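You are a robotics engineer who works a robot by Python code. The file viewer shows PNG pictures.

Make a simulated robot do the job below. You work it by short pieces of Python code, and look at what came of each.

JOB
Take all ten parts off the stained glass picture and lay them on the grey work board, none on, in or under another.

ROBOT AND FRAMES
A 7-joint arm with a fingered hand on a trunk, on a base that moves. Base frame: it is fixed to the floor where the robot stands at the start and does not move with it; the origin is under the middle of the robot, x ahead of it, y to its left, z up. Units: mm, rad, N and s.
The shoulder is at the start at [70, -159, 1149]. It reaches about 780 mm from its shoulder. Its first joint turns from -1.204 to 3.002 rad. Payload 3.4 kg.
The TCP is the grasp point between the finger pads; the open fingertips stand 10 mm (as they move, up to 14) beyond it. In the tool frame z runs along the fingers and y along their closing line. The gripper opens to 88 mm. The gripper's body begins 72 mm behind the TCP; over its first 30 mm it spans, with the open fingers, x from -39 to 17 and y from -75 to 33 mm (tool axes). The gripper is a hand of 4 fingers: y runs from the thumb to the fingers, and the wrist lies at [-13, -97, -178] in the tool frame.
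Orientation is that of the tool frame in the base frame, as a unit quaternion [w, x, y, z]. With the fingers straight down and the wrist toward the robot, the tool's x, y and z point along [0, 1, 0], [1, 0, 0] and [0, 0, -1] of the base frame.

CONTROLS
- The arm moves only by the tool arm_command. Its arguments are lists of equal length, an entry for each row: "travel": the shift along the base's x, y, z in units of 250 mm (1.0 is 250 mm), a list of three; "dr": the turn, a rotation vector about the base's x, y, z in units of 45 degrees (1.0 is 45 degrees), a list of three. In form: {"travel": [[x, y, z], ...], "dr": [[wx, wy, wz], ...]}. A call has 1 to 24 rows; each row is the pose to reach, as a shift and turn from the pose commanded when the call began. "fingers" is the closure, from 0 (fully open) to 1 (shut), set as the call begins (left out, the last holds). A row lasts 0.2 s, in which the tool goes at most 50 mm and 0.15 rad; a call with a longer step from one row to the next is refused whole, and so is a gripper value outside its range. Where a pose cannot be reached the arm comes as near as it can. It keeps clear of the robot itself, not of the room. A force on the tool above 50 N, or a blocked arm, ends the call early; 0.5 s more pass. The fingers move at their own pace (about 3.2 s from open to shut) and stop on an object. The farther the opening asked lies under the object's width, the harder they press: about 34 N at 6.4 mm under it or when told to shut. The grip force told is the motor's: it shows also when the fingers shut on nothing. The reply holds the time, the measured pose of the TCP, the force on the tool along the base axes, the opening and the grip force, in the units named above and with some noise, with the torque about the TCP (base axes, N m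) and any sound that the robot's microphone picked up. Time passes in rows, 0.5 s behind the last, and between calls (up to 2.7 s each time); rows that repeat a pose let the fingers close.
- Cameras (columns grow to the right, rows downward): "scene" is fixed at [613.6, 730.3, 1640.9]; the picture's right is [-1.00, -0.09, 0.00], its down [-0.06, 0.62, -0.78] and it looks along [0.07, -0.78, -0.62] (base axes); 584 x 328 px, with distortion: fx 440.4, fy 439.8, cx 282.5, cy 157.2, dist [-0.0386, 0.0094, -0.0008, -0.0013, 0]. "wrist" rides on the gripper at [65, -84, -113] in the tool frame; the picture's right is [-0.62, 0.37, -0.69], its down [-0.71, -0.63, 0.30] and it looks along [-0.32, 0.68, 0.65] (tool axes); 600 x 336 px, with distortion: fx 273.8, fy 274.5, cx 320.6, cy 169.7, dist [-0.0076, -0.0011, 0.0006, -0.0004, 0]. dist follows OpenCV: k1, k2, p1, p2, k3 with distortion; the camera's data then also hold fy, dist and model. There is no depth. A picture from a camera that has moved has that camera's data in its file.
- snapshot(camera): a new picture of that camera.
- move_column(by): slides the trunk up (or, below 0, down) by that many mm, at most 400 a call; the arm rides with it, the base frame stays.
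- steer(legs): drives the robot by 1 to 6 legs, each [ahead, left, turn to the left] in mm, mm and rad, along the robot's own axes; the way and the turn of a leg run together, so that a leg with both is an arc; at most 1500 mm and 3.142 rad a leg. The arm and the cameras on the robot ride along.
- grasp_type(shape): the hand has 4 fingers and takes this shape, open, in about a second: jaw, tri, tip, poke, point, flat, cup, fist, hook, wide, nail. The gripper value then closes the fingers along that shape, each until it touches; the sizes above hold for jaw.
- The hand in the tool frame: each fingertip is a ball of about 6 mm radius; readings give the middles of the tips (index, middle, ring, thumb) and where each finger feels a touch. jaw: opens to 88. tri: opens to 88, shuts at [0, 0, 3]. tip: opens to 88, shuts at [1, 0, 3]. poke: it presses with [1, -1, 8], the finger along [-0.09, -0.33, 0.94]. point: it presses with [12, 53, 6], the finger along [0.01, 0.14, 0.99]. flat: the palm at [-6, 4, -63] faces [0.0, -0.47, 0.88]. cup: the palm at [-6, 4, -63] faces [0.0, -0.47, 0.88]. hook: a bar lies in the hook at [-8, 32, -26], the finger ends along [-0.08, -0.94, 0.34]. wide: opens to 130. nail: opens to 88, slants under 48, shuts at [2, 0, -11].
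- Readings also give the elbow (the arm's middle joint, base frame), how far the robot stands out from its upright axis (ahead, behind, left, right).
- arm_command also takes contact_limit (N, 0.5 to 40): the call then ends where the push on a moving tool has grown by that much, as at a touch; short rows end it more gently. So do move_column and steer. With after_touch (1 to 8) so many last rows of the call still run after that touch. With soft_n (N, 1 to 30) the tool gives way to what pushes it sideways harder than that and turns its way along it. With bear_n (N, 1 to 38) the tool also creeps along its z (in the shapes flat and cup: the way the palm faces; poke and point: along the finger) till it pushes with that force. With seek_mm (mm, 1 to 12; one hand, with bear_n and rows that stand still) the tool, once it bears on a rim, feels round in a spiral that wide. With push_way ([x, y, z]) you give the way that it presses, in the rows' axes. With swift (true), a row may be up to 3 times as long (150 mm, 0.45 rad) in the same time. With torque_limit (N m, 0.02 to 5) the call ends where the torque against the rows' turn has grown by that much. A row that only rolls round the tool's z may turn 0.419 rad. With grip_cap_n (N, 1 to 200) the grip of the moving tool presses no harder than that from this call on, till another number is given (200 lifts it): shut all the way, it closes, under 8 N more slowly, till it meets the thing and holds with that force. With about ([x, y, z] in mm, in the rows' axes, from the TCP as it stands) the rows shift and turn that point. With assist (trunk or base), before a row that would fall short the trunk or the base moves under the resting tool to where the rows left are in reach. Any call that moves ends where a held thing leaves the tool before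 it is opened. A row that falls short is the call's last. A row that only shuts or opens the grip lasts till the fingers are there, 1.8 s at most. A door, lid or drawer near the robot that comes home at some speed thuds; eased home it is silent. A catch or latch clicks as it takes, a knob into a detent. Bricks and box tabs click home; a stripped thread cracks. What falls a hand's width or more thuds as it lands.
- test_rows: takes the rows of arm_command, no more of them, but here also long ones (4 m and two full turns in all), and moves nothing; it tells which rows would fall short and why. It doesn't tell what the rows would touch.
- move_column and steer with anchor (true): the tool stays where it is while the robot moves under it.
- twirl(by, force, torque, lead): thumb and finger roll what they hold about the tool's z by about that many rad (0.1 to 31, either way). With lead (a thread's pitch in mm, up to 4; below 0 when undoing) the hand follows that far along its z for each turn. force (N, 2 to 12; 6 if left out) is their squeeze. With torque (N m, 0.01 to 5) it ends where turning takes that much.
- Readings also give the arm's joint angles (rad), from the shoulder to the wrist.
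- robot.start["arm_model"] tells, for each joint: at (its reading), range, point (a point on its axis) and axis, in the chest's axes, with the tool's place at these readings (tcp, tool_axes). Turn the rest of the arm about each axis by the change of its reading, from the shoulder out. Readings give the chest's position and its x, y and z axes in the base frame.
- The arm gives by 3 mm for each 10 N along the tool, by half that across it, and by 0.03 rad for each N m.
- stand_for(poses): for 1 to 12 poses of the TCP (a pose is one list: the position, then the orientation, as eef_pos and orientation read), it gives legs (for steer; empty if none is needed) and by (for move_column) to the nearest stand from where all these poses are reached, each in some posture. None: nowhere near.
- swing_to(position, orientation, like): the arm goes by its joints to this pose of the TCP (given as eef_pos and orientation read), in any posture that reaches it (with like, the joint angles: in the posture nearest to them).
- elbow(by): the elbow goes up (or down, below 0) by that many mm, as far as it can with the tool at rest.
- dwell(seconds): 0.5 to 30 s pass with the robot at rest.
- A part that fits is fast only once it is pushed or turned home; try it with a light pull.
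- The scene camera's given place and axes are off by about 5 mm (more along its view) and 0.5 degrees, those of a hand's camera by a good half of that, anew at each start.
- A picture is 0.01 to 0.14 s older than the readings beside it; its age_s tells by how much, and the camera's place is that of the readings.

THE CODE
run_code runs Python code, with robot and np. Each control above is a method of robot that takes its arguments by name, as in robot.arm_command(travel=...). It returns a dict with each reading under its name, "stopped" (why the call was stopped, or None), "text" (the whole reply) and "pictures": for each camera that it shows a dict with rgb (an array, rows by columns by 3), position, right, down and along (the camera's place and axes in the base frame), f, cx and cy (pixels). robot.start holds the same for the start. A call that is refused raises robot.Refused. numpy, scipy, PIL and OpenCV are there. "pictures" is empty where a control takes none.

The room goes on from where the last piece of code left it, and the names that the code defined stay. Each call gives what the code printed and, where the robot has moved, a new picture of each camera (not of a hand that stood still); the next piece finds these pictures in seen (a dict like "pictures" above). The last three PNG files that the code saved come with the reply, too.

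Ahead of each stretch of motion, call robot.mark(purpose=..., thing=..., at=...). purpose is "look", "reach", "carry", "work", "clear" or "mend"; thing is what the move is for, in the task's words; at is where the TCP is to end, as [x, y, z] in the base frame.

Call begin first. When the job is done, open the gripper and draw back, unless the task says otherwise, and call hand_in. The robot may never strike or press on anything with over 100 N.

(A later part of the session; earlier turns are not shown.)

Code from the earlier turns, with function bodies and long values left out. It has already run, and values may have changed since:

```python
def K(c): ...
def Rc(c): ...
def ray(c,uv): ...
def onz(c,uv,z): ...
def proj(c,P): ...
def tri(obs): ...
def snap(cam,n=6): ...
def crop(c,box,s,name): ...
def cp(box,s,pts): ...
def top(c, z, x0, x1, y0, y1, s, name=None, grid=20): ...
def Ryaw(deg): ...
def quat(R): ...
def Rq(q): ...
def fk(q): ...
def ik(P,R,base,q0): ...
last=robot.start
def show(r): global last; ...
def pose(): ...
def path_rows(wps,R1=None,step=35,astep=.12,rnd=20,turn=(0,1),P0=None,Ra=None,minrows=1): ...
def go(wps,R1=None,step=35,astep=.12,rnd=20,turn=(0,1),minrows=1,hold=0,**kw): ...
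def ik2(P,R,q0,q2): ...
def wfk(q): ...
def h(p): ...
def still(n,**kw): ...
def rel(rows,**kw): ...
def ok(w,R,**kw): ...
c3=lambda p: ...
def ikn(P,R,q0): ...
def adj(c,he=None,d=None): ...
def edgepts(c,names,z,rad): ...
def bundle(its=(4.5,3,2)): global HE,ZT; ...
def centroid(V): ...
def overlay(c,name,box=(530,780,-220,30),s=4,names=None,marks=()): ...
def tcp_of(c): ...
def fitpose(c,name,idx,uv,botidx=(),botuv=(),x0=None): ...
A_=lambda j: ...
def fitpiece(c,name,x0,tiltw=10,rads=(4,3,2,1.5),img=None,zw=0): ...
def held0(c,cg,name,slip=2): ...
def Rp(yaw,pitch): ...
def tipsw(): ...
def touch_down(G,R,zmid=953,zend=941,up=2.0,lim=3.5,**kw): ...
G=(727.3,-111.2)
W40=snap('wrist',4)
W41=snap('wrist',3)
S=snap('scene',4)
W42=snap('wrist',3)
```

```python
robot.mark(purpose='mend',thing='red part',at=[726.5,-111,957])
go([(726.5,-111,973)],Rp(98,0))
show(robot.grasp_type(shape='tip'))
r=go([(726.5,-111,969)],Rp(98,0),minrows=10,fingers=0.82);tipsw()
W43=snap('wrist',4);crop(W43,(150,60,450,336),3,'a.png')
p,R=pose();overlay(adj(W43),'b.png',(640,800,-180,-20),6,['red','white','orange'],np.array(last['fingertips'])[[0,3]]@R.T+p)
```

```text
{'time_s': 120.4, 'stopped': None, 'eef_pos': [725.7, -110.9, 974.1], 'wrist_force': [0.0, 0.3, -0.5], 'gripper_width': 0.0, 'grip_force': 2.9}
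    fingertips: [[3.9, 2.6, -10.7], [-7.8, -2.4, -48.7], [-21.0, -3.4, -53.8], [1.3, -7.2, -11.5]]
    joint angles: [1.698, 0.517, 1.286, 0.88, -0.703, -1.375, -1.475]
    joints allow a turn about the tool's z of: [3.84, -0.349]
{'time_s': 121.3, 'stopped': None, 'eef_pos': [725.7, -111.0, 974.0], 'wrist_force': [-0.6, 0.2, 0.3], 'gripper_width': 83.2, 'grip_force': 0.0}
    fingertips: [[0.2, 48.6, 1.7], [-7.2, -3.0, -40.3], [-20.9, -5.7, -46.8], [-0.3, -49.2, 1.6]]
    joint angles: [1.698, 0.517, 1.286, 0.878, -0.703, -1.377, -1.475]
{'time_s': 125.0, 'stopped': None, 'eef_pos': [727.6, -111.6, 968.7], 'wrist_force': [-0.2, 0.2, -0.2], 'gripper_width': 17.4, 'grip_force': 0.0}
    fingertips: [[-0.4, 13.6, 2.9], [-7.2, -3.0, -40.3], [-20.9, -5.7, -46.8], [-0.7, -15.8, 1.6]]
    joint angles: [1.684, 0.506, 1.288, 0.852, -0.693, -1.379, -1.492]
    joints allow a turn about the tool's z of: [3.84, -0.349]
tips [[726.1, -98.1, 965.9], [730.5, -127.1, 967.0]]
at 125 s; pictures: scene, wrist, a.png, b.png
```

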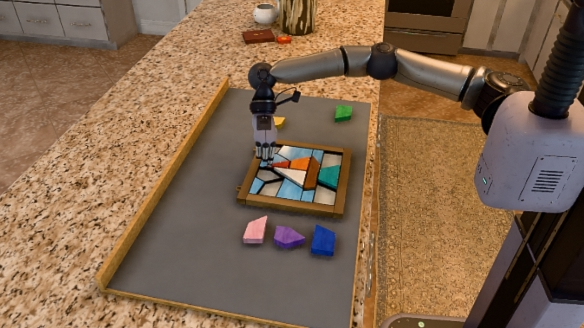

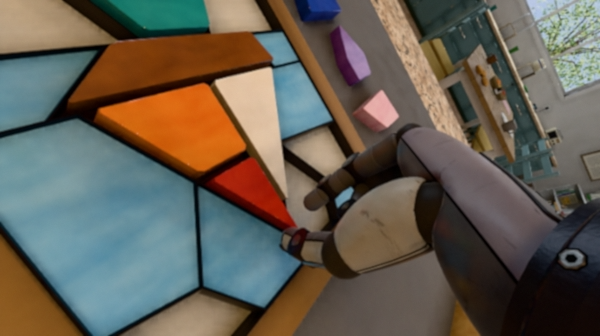

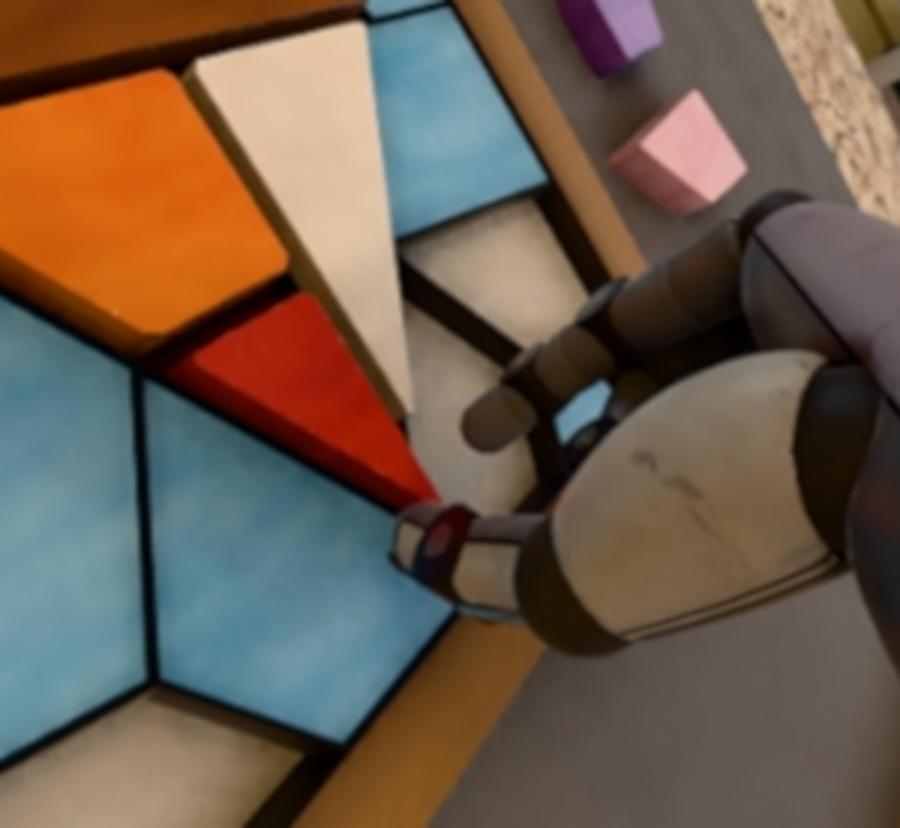

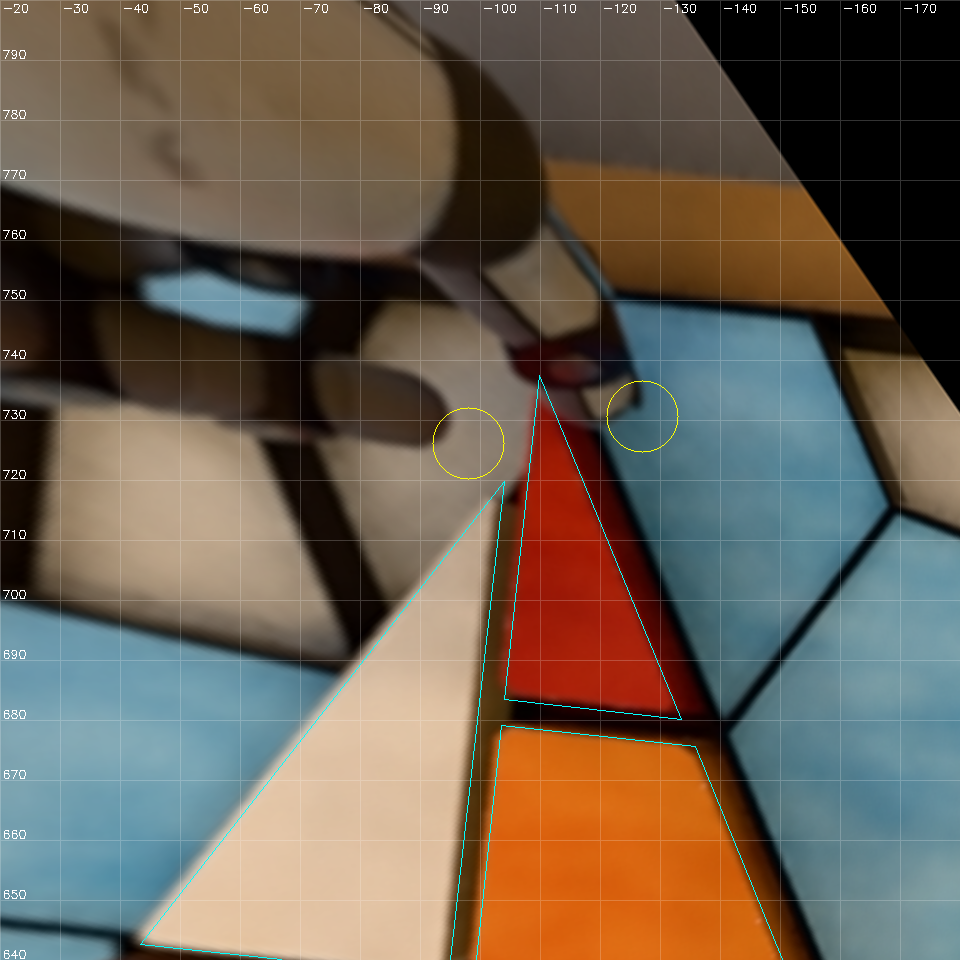

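```python
G=(725,-111)
r=touch_down(G,Rp(98,-5),zmid=963,zend=951,up=0,lim=3)
W44=snap('wrist',4);crop(W44,(150,60,450,336),3,'a.png');print(tcp_of(W44)[0])
if r['stopped'] and r['eef_pos'][2]<957.5:
    r=still(5,fingers=1,grip_cap_n=14);tipsw()
    W45=snap('wrist',4);crop(W45,(150,60,450,336),3,'b.png')
```

```text
{'time_s': 126.7, 'stopped': "stopped in row 6: the force on the tool changed by as much as was asked; the commanded pose now lies on the row's line, as far along as the tool got", 'eef_pos': [724.7, -111.3, 958.4], 'wrist_force': [0.1, -1.0, 0.9], 'gripper_width': 17.4, 'grip_force': 0.1}
    fingertips: [[-0.4, 13.6, 2.9], [-7.2, -3.0, -40.3], [-20.9, -5.7, -46.8], [-0.7, -15.8, 1.6]]
    touch: [-, -, -, [3.4, -16.9, 10.1]]
    joint angles: [1.649, 0.522, 1.304, 0.848, -0.654, -1.374, -1.527]
    joints allow a turn about the tool's z of: [3.84, -0.349]
    stopped in row 6: the force on the tool changed by as much as was asked; the commanded pose now lies on the row's line, as far along as the tool got
tips [[723.1, -97.6, 956.3], [727.6, -126.7, 955.8]]
[ 725.75166331 -111.47457425  958.46671929]
at 127 s; pictures: scene, wrist, a.png
```

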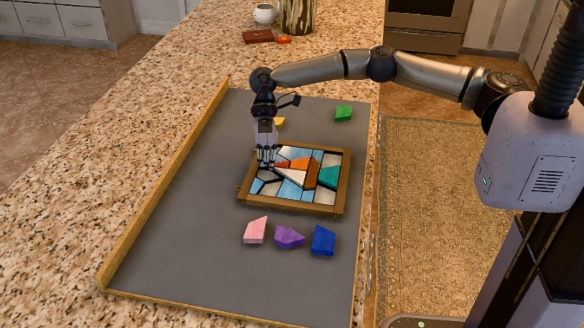

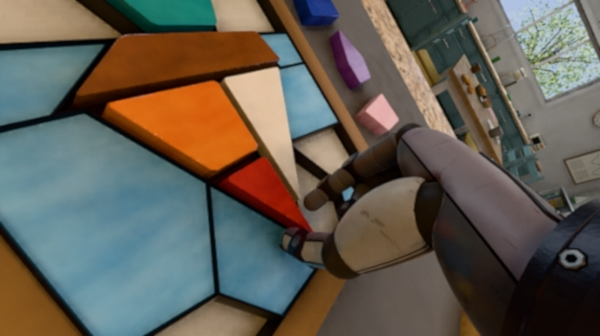

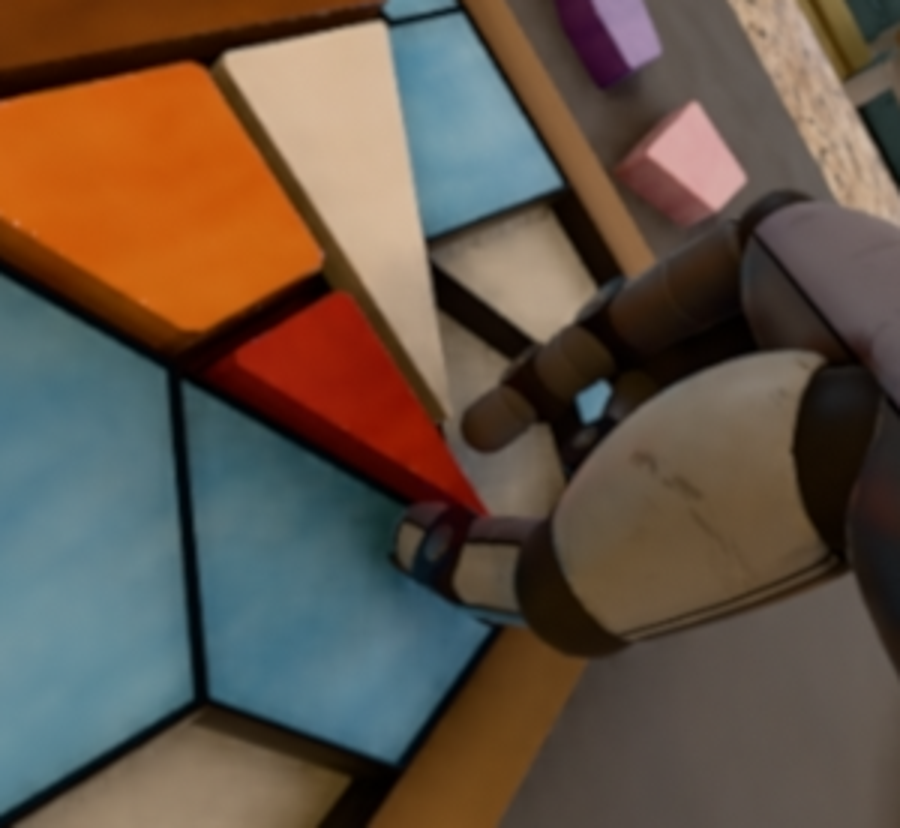

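```python
r=still(5,fingers=1,grip_cap_n=9,bear_n=2);tipsw()
W45=snap('wrist',4);crop(W45,(150,60,450,336),3,'b.png')
```

```text
{'time_s': 129.0, 'stopped': None, 'eef_pos': [726.1, -110.8, 958.7], 'wrist_force': [1.9, -0.9, 3.4], 'gripper_width': 4.2, 'grip_force': 8.6}
    mean force: [0.92, -0.56, 2.32]
    fingertips: [[0.9, 7.3, 2.6], [-6.7, -1.7, -49.0], [-20.6, -5.2, -55.0], [0.3, -6.9, 1.9]]
    touch: [[1.7, 3.8, 4.9], -, -, [1.1, -2.9, 3.7]]
    joint angles: [1.642, 0.52, 1.307, 0.836, -0.648, -1.379, -1.534]
    joints allow a turn about the tool's z of: [3.84, -0.349]
tips [[724.1, -103.5, 956.6], [726.7, -117.5, 956.3]]
at 129 s; pictures: scene, wrist, b.png
```

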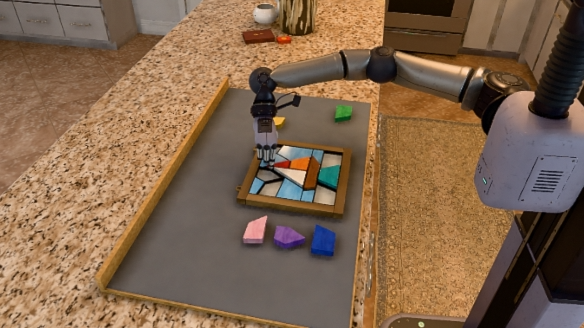

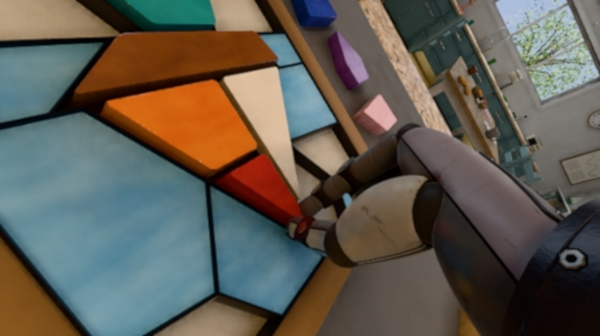

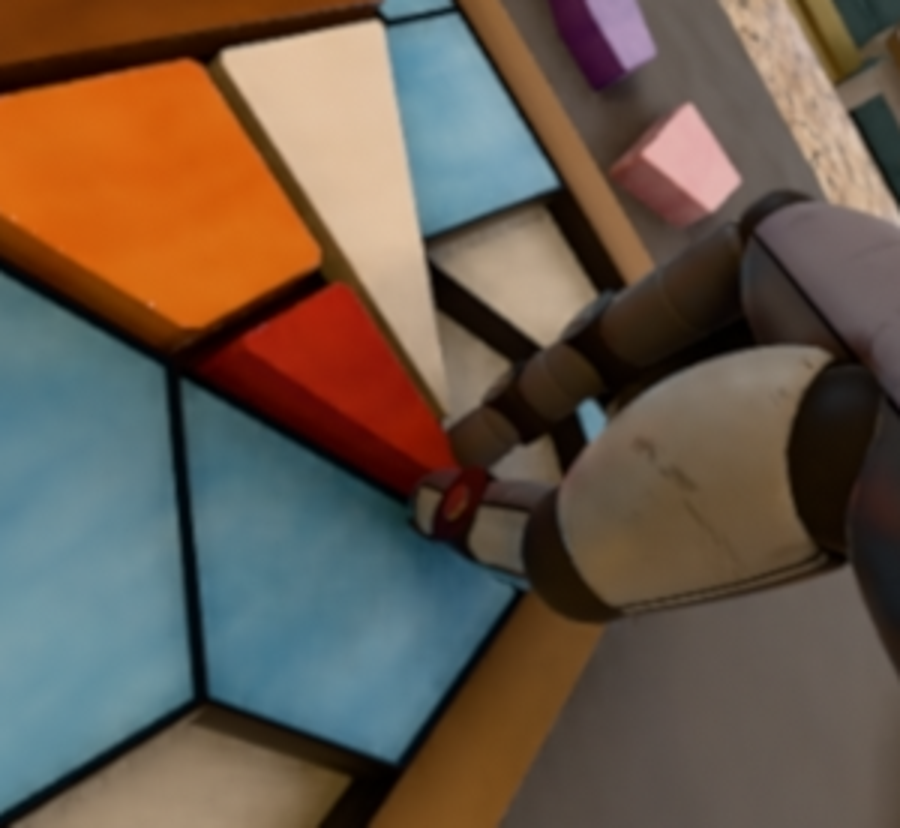

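```python
robot.mark(purpose='carry',thing='red part',at=[726,-111,971])
r=rel([(.3,0,3),(.4,0,7),(.4,0,12)])
W46=snap('wrist',3);crop(W46,(150,60,450,336),3,'a.png')
S=snap('scene',4);crop(S,(220,120,340,220),8,'c.png')
```

```text
{'time_s': 130.1, 'stopped': None, 'eef_pos': [726.0, -111.5, 969.0], 'wrist_force': [-0.1, 0.1, -0.5], 'gripper_width': 4.2, 'grip_force': 8.3}
    fingertips: [[0.9, 7.3, 2.6], [-6.7, -1.7, -49.0], [-20.6, -5.2, -55.0], [0.3, -6.9, 1.9]]
    touch: [[2.3, 2.8, 2.7], -, -, [1.1, -3.3, 3.3]]
    joint angles: [1.663, 0.524, 1.306, 0.843, -0.644, -1.391, -1.522]
    joints allow a turn about the tool's z of: [3.84, -0.349]
at 130 s; pictures: scene, wrist, a.png, c.png
```

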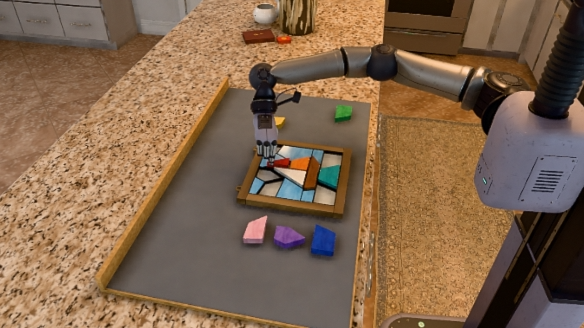

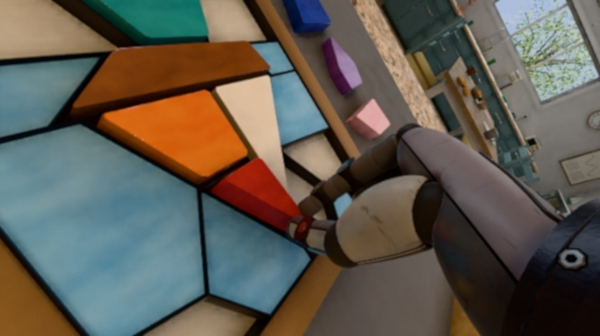

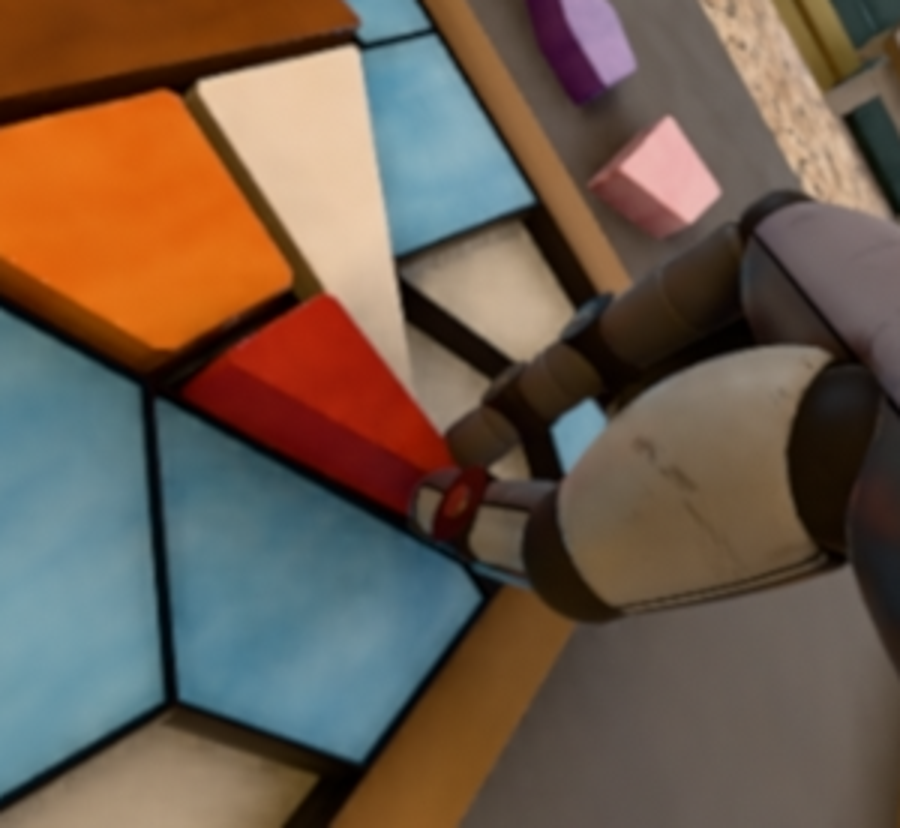

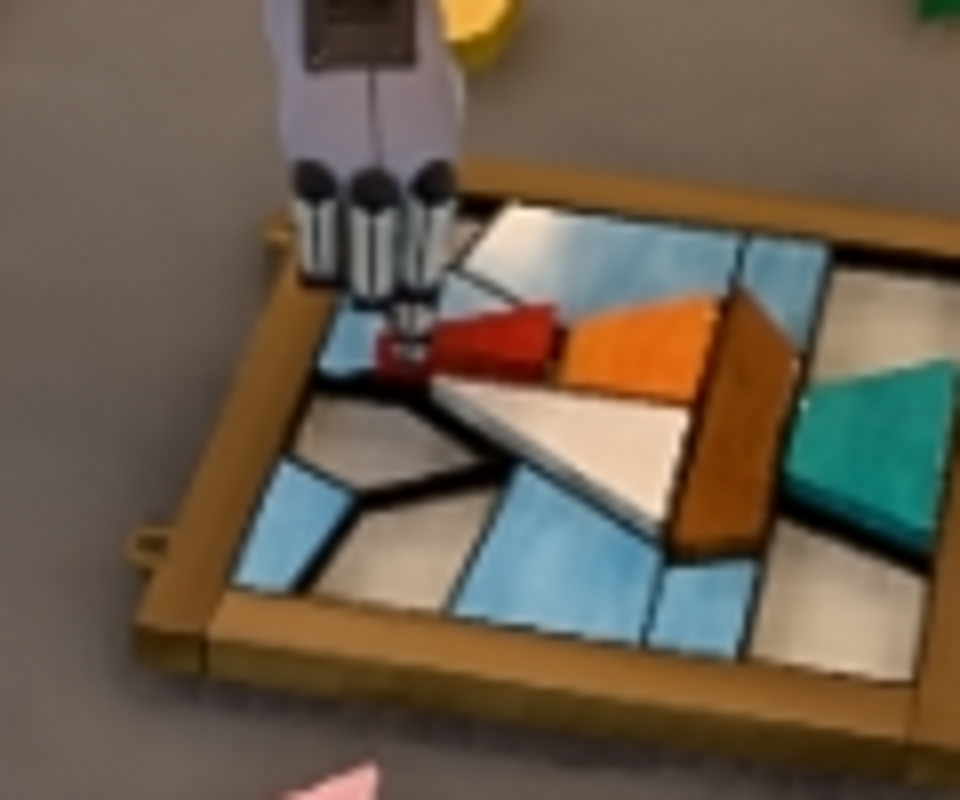

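```python
T=(665,-290)
w=[(726,-111.5,988),(*T,987),(*T,964)]
if ok(w+[(*T,945)],Rp(85,-5),rnd=14,turn=(.1,.85)):
    robot.mark(purpose='carry',thing='red part',at=[*T,953])
    r=go(w,Rp(85,-5),rnd=14,step=30,turn=(.1,.85))
    if not r['stopped']:
        W47=snap('wrist',2);crop(W47,(150,60,450,336),3,'b.png')
        r=go([(*T,944)],Rp(85,-5),step=4,contact_limit=2.5)
    W48=snap('wrist',3)
    crop(W48,(150,60,450,336),3,'a.png')
    S1=snap('scene',6);crop(S1,(240,80,360,190),8,'c.png')
```

```text
{'time_s': 132.6, 'stopped': None, 'eef_pos': [663.7, -290.0, 965.1], 'wrist_force': [0.0, -0.1, -0.3], 'gripper_width': 4.2, 'grip_force': 8.9}
    fingertips: [[0.9, 7.3, 2.6], [-6.7, -1.7, -49.0], [-20.2, -4.3, -55.2], [0.7, -7.0, 2.4]]
    touch: [[2.1, 3.3, 5.2], -, -, [2.0, -3.1, 3.0]]
    joint angles: [1.719, 1.045, 1.267, 1.114, -0.686, -1.388, -1.552]
    joints allow a turn about the tool's z of: [4.363, -0.873]
{'time_s': 134.4, 'stopped': "stopped in row 7: the force on the tool changed by as much as was asked; the commanded pose now lies on the row's line, as far along as the tool got", 'eef_pos': [664.8, -289.6, 951.2], 'wrist_force': [0.9, -0.6, 1.1], 'gripper_width': 4.2, 'grip_force': 8.9}
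    fingertips: [[0.9, 7.3, 2.6], [-6.7, -1.7, -49.0], [-20.2, -4.3, -55.2], [0.7, -7.0, 2.4]]
    touch: [[2.2, 3.9, 3.4], -, -, [1.6, -3.7, 3.3]]
    joint angles: [1.693, 1.035, 1.257, 1.098, -0.674, -1.367, -1.581]
    joints allow a turn about the tool's z of: [4.363, -1.047]
    stopped in row 7: the force on the tool changed by as much as was asked; the commanded pose now lies on the row's line, as far along as the tool got
at 134 s; pictures: scene, wrist, b.png, a.png, c.png
```

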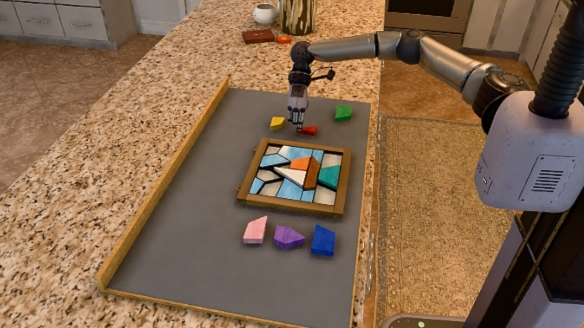

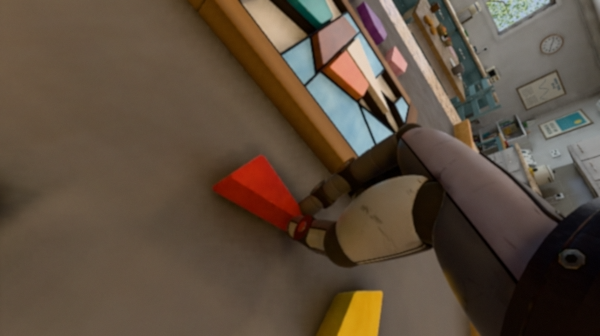

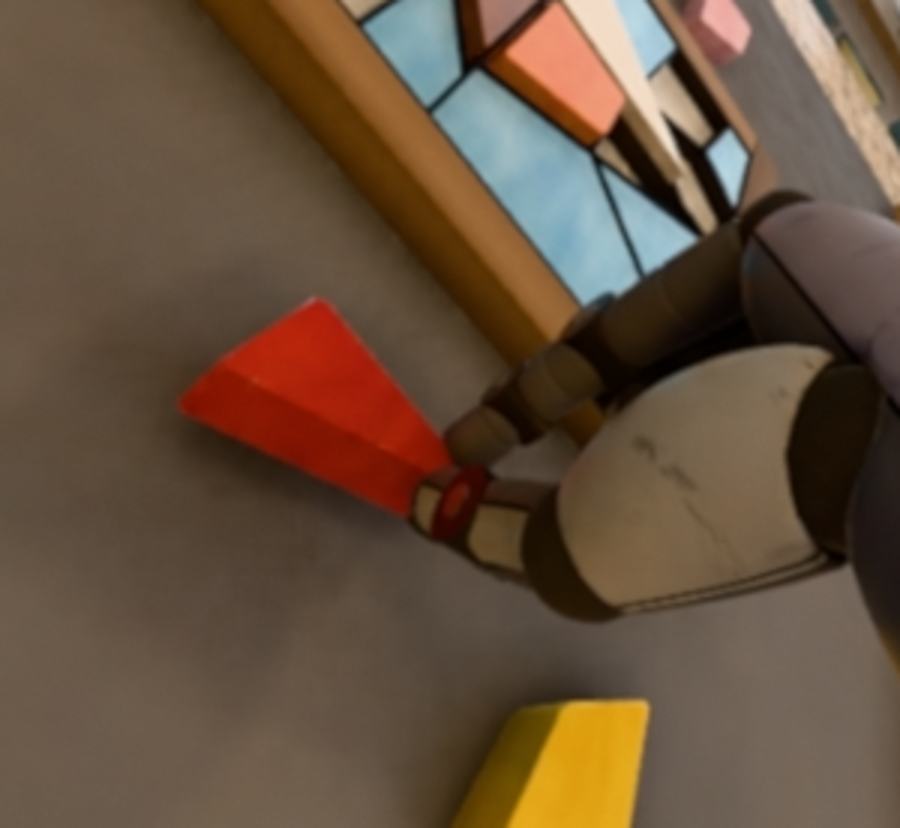

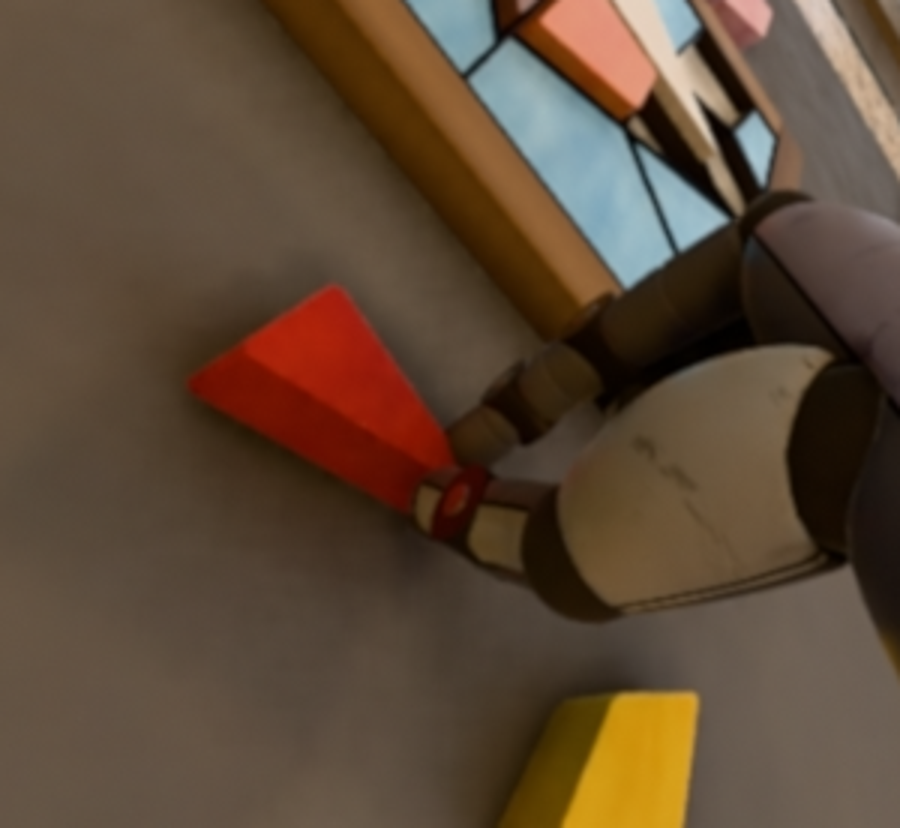

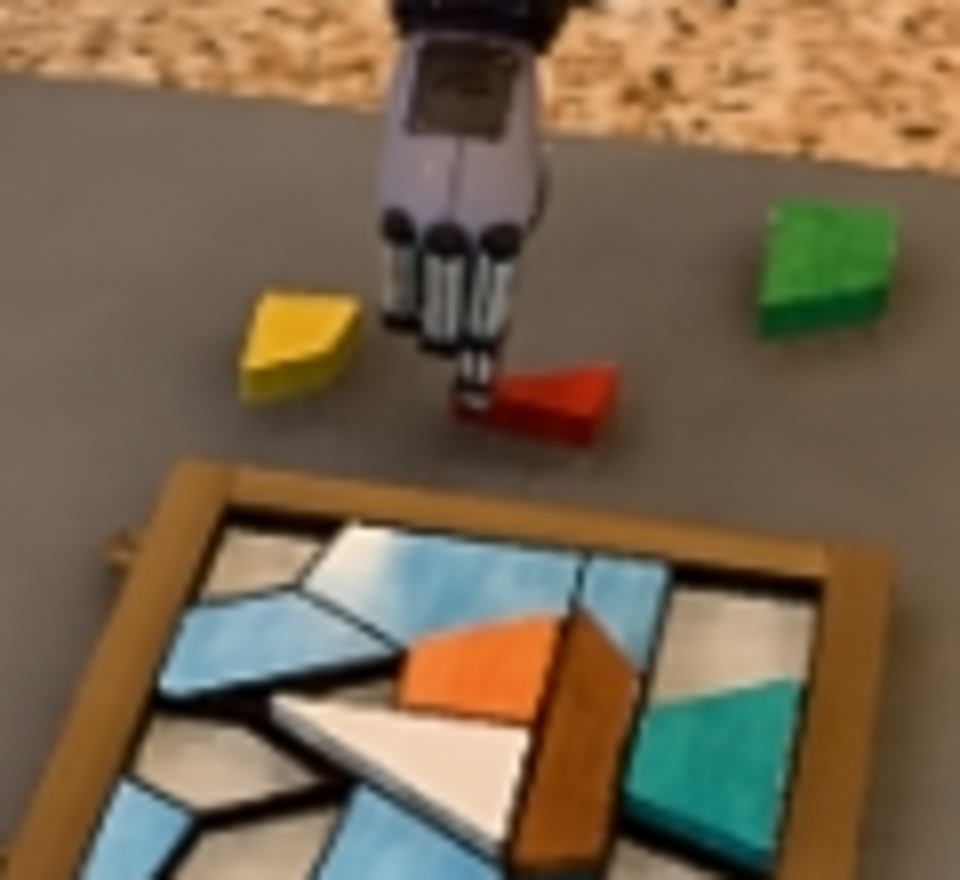

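```python
G=(692.3,-91.5)
w=[(664.8,-289.6,990),(*G,990),(*G,971)]
if ok(w+[(*G,952)],Rp(72,-2.5),rnd=18,turn=(.15,.85)):
    robot.mark(purpose='clear',thing='red part',at=[665,-290,985])
    still(1,fingers=0.77)
    robot.mark(purpose='reach',thing='white part',at=[*G,957])
    go(w,Rp(72,-2.5),rnd=18,turn=(.15,.85),hold=1)
    tipsw()
    W49=snap('wrist',6)
    crop(W49,(150,60,450,336),3,'a.png')
    p,R=pose();overlay(adj(W49),'b.png',(620,760,-170,-30),7,['white','orange'],np.array(last['fingertips'])[[0,3]]@R.T+p)
    top(adj(W49),950.5,620,760,-170,-30,7,'c.png',10)
```

```text
{'time_s': 136.1, 'stopped': None, 'eef_pos': [665.1, -289.9, 950.6], 'wrist_force': [0.5, -0.3, -0.1], 'gripper_width': 22.0, 'grip_force': 0.0}
    mean force: [0.2, -0.04, 0.32]
    fingertips: [[-0.2, 16.3, 3.1], [-7.1, -4.4, -41.9], [-21.1, -5.8, -46.9], [0.0, -17.1, 2.3]]
    joint angles: [1.693, 1.035, 1.257, 1.103, -0.674, -1.363, -1.58]
    joints allow a turn about the tool's z of: [4.363, -1.047]
{'time_s': 138.6, 'stopped': None, 'eef_pos': [691.3, -91.1, 972.8], 'wrist_force': [-0.4, 0.1, -0.5], 'gripper_width': 21.9, 'grip_force': 0.0}
    fingertips: [[-0.2, 16.3, 3.1], [-7.2, -3.1, -39.9], [-21.1, -5.8, -46.9], [0.0, -17.1, 2.3]]
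    joint angles: [1.838, 0.789, 1.166, 1.477, -0.846, -0.862, -0.869]
    joints allow a turn about the tool's z of: [0.698, -1.396]
tips [[696.5, -75.5, 970.4], [686.2, -107.3, 969.7]]
at 139 s; pictures: scene, wrist, a.png, b.png, c.png
```

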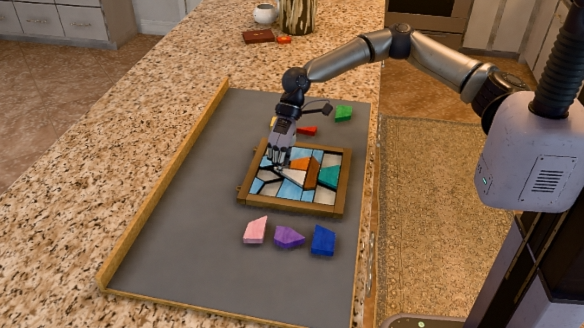

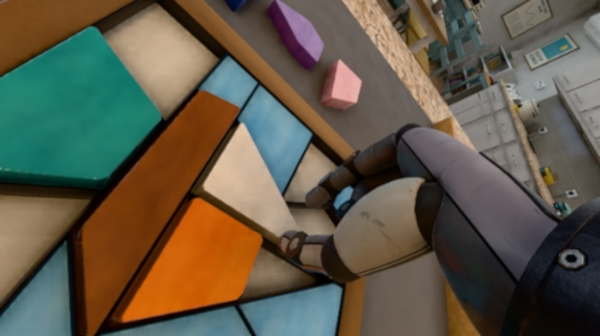

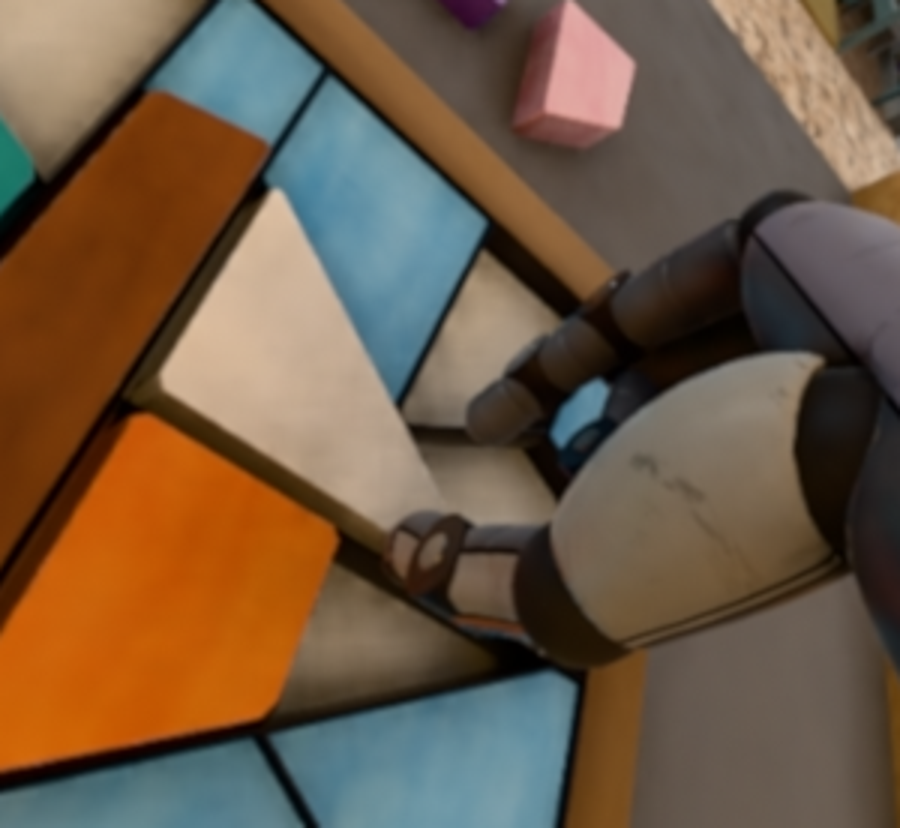

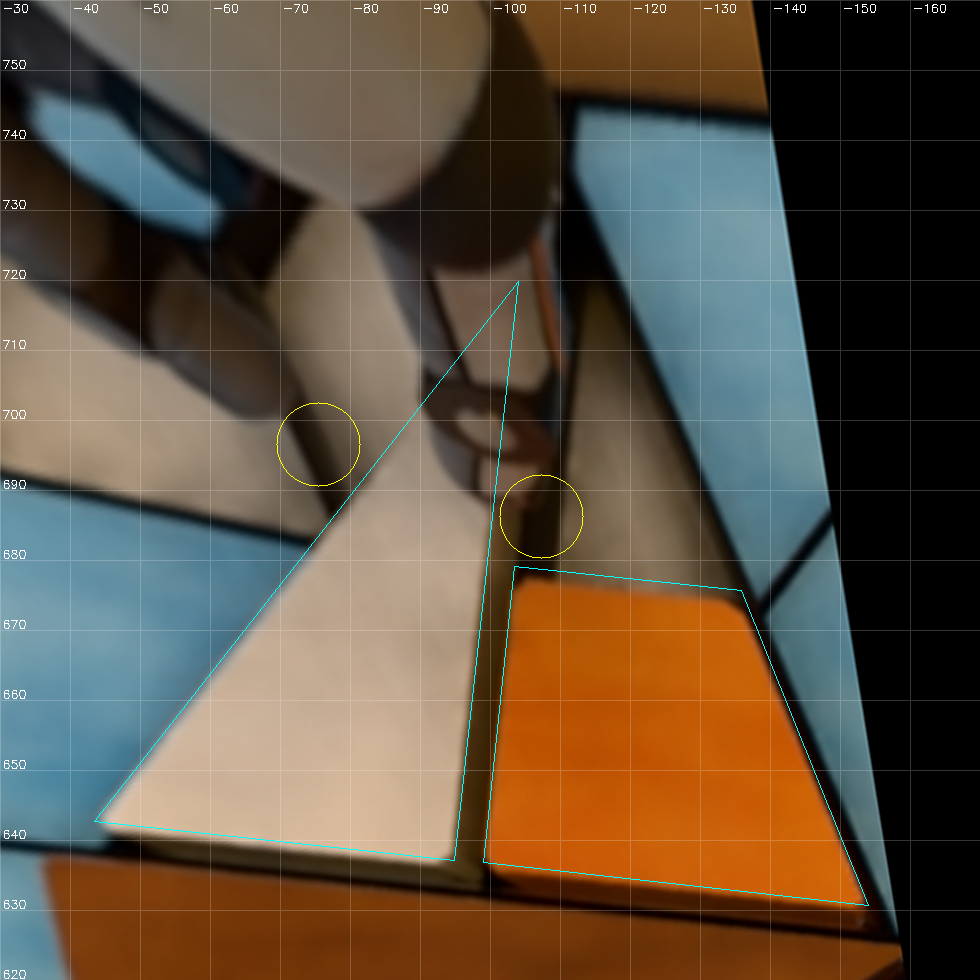

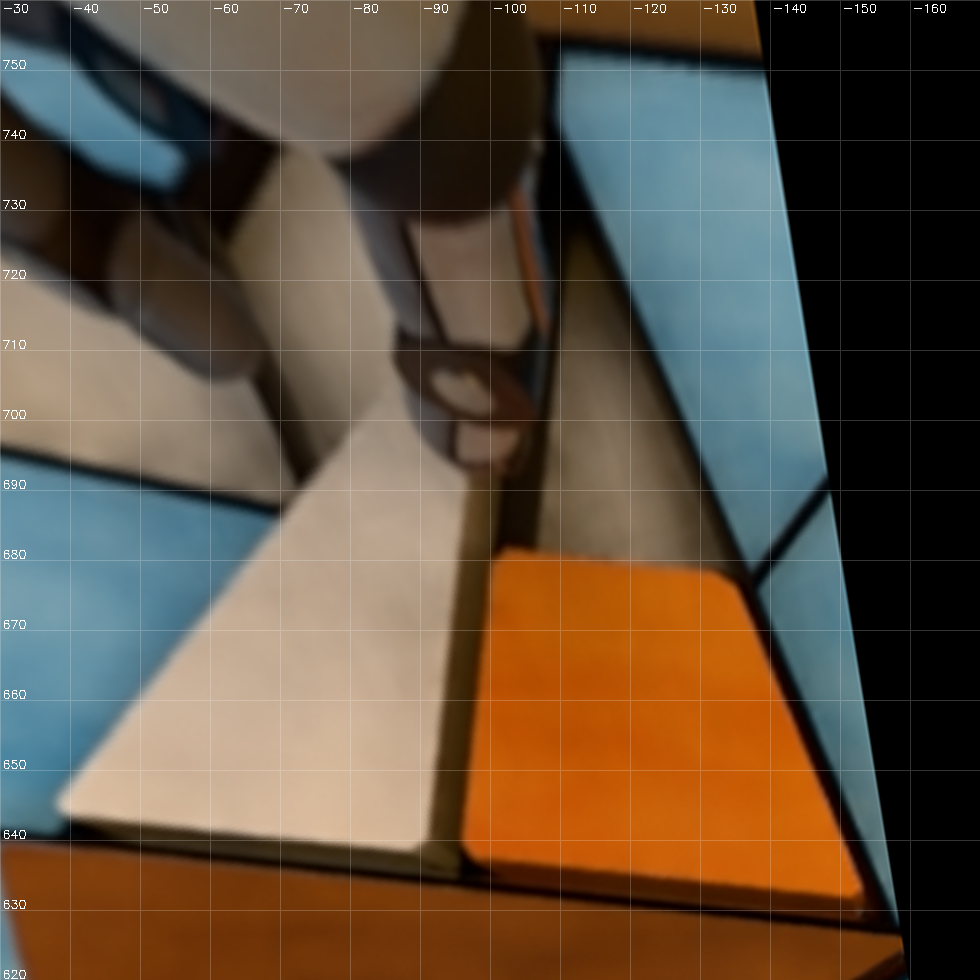

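```python
G=(691.7,-92.3)
r=touch_down(G,Rp(72,-2.5),zmid=967,zend=956,up=0,lim=4)
W50=snap('wrist',4);crop(W50,(150,60,450,336),3,'a.png');print(tcp_of(W50)[0])
if r['eef_pos'][2]<958:
    r=still(5,fingers=1,grip_cap_n=22);tipsw()
    W51=snap('wrist',4);crop(W51,(150,60,450,336),3,'b.png')
```

```text
{'time_s': 140.3, 'stopped': None, 'eef_pos': [692.3, -91.5, 955.2], 'wrist_force': [0.1, -2.9, 2.2], 'gripper_width': 22.0, 'grip_force': 0.1}
    fingertips: [[-1.3, 14.3, 3.3], [-7.2, -3.1, -39.9], [-21.1, -5.8, -46.9], [0.0, -17.1, 2.3]]
    touch: [[2.3, 19.6, 5.3], -, -, [1.3, -12.7, 5.1]]
    joint angles: [1.808, 0.789, 1.154, 1.471, -0.846, -0.829, -0.888]
    joints allow a turn about the tool's z of: [0.524, -1.396]
tips [[698.0, -78.2, 952.6], [687.0, -107.6, 952.1]]
[692.39601809 -91.67450201 954.96450046]
{'time_s': 142.2, 'stopped': None, 'eef_pos': [693.3, -91.3, 956.5], 'wrist_force': [3.4, -3.1, 5.5], 'gripper_width': 14.7, 'grip_force': 22.1}
    mean force: [1.7, -1.76, 4.81]
    fingertips: [[1.3, 9.9, 1.7], [-7.1, -2.1, -49.3], [-21.5, -3.9, -53.5], [-1.2, -12.0, 1.3]]
    touch: [[1.6, 8.6, 2.3], -, -, [0.0, -9.3, 2.2]]
    joint angles: [1.812, 0.787, 1.154, 1.471, -0.846, -0.829, -0.887]
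    joints allow a turn about the tool's z of: [0.524, -1.396]
tips [[695.2, -81.4, 955.2], [690.7, -103.0, 954.7]]
at 142 s; pictures: scene, wrist, a.png, b.png
```

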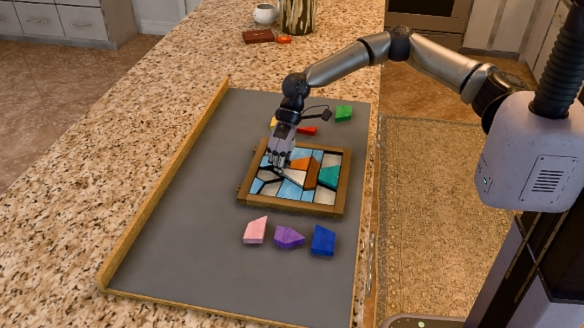

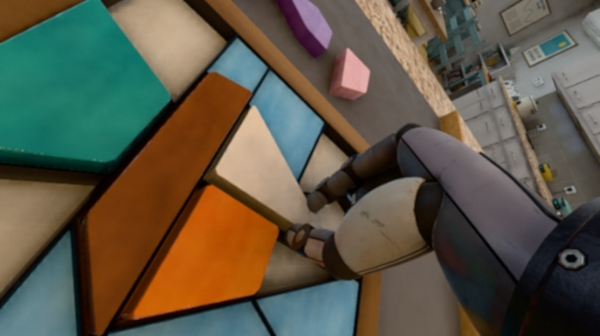

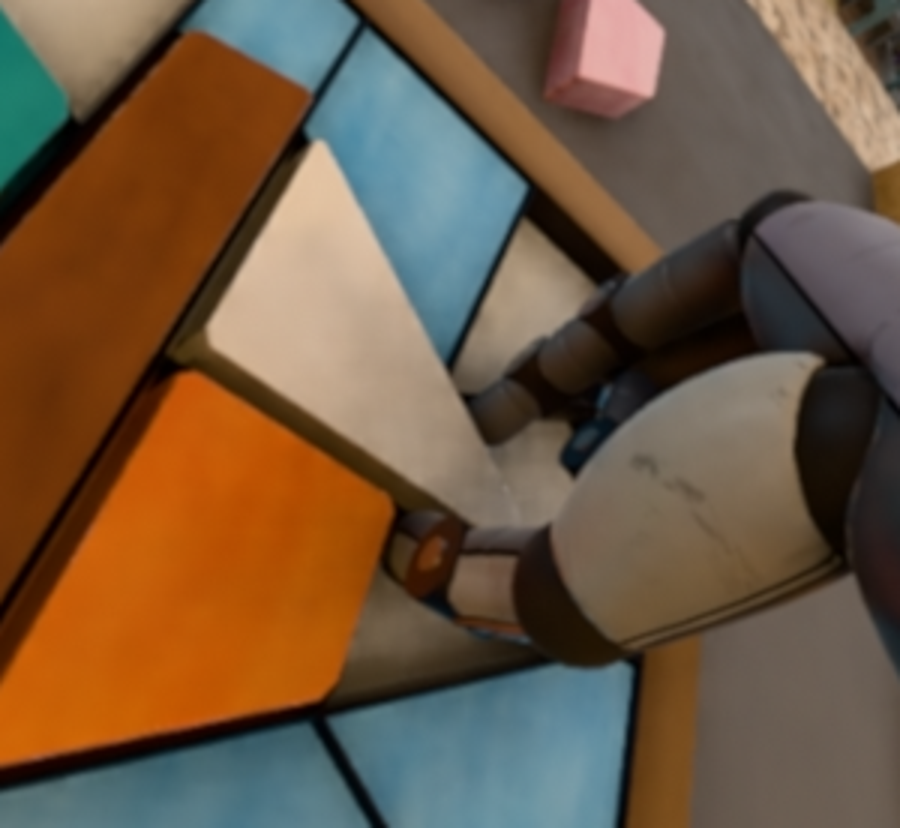

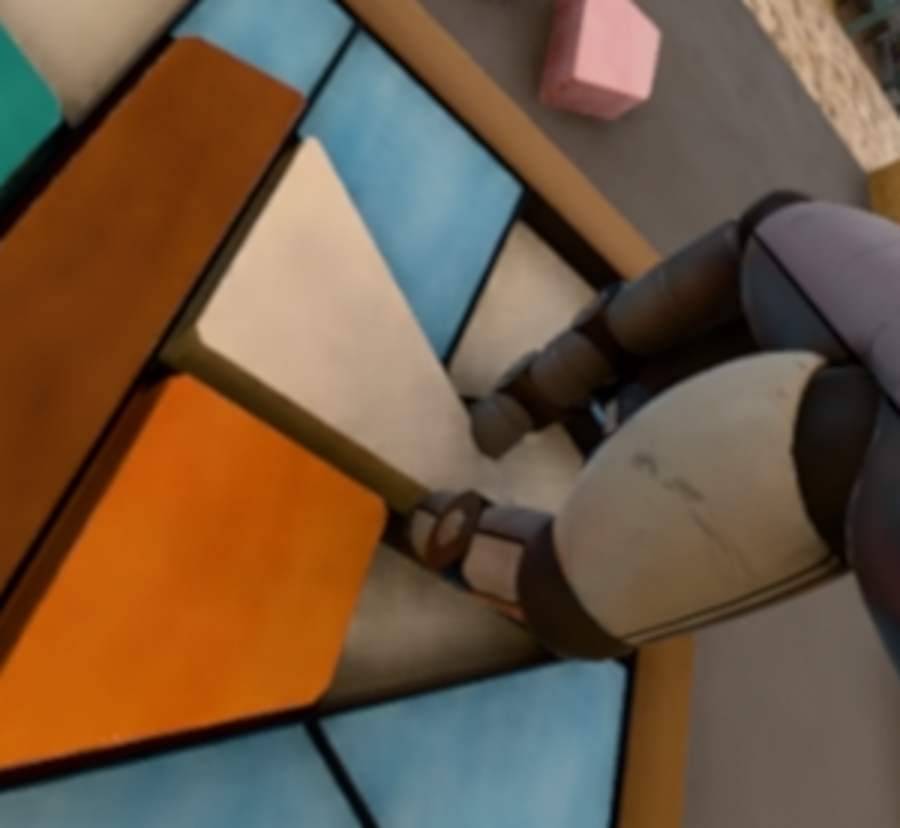

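```python
robot.mark(purpose='carry',thing='white part',at=[693,-92,970])
r=rel([(.8,-.5,1.5),(1,-.5,5),(1,-.5,10),(1,-.5,15)])
W52=snap('wrist',3);crop(W52,(150,60,450,336),3,'a.png')
S=snap('scene',4);crop(S,(230,120,350,220),8,'c.png')
```

```text
{'time_s': 143.6, 'stopped': None, 'eef_pos': [694.5, -92.4, 969.1], 'wrist_force': [0.2, -0.2, -0.5], 'gripper_width': 14.0, 'grip_force': 22.0}
    fingertips: [[1.3, 9.9, 1.7], [-7.1, -2.1, -49.3], [-21.5, -3.9, -53.5], [-1.2, -11.4, 0.3]]
    touch: [[2.2, 6.9, 1.7], -, -, [0.6, -8.2, 0.7]]
    joint angles: [1.838, 0.789, 1.155, 1.47, -0.838, -0.855, -0.876]
    joints allow a turn about the tool's z of: [0.698, -1.396]
at 144 s; pictures: scene, wrist, a.png, c.png
```

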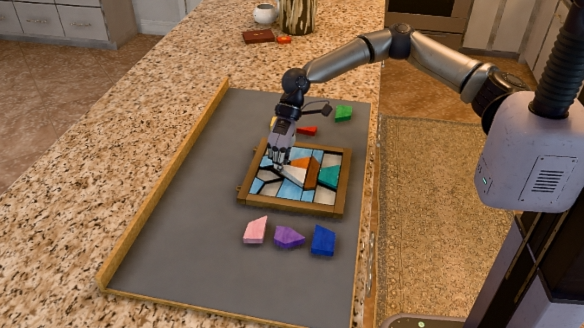

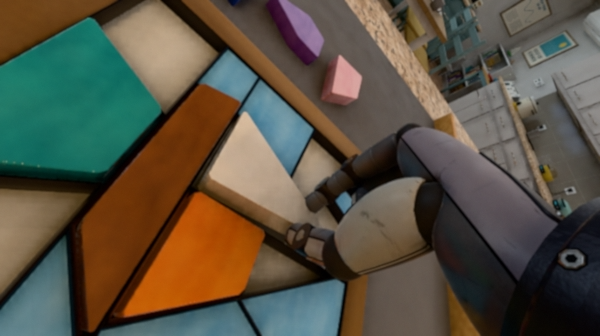

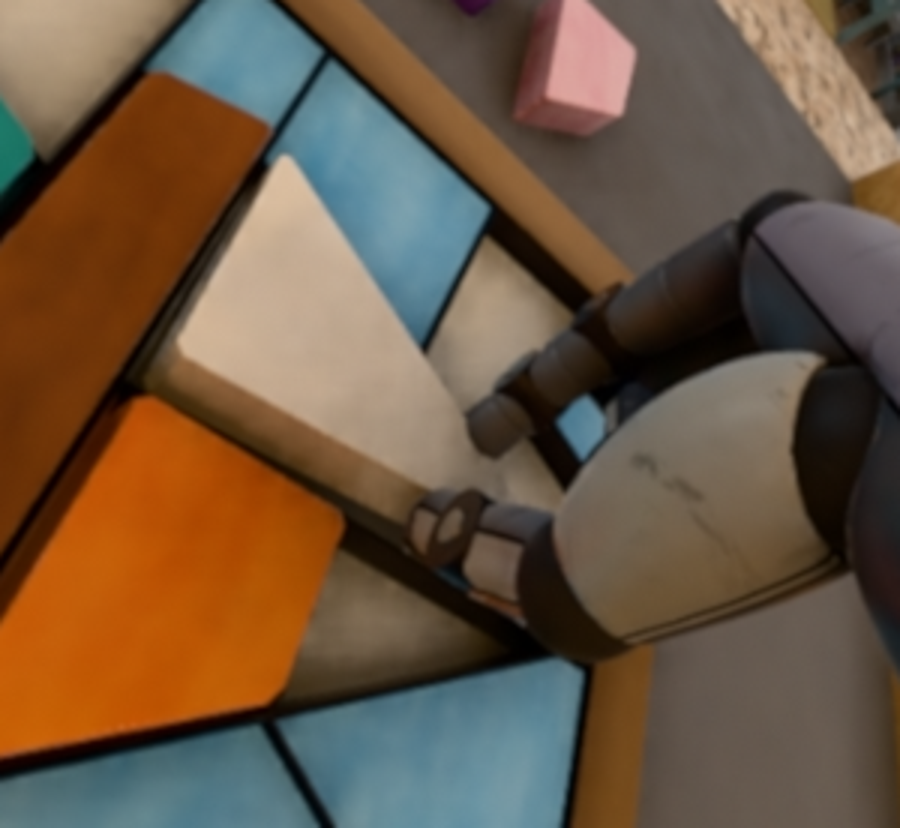

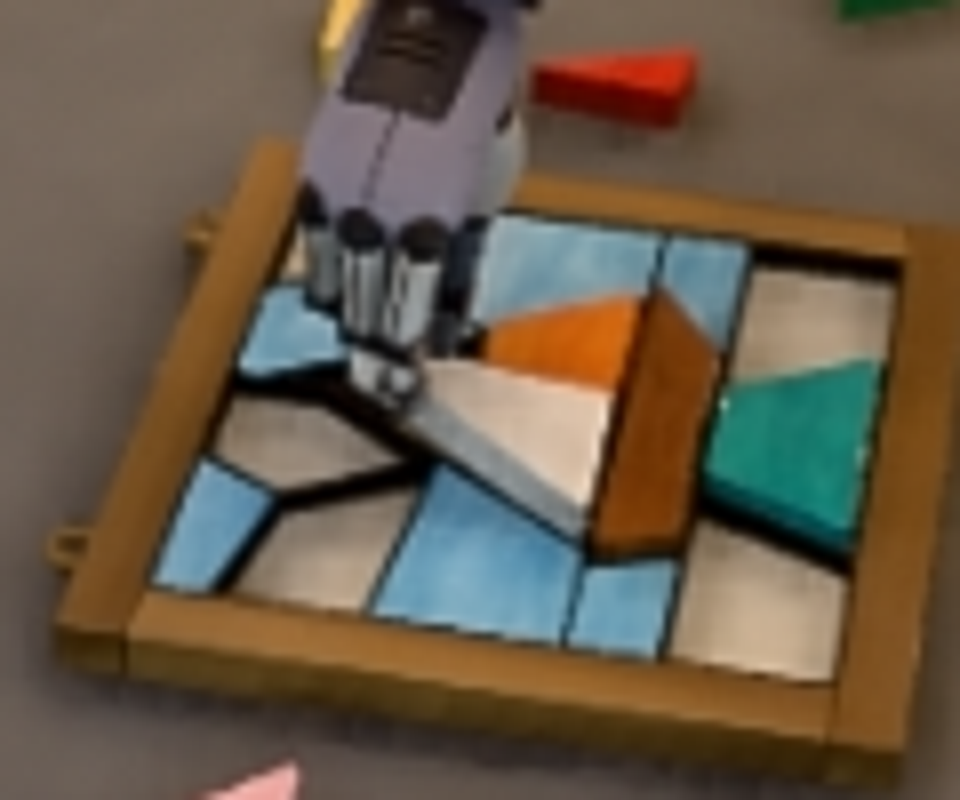

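```python
T=(570,-297)
w=[(695,-92.4,1001),(*T,999),(*T,976)]
if ok(w+[(*T,945)],Rp(72,-2.5),rnd=14):
    robot.mark(purpose='carry',thing='white part',at=[*T,950])
    r=go(w,Rp(72,-2.5),rnd=14,step=34)
    W53=snap('wrist',2);crop(W53,(150,60,450,336),3,'b.png')
    S1=snap('scene',6);crop(S1,(270,70,390,180),8,'c.png')
```

```text
{'time_s': 146.9, 'stopped': None, 'eef_pos': [570.7, -296.1, 975.9], 'wrist_force': [-0.6, 0.4, -1.3], 'gripper_width': 14.1, 'grip_force': 22.2}
    fingertips: [[1.3, 9.9, 1.7], [-7.1, -2.1, -49.3], [-21.2, -4.2, -54.7], [-1.4, -12.2, 0.4]]
    touch: [[2.5, 6.9, 1.9], -, -, [0.2, -8.0, 0.9]]
    joint angles: [2.032, 1.496, 1.084, 1.735, -0.923, -1.206, -1.154]
    joints allow a turn about the tool's z of: [3.665, -2.269]
at 147 s; pictures: scene, wrist, b.png, c.png
```

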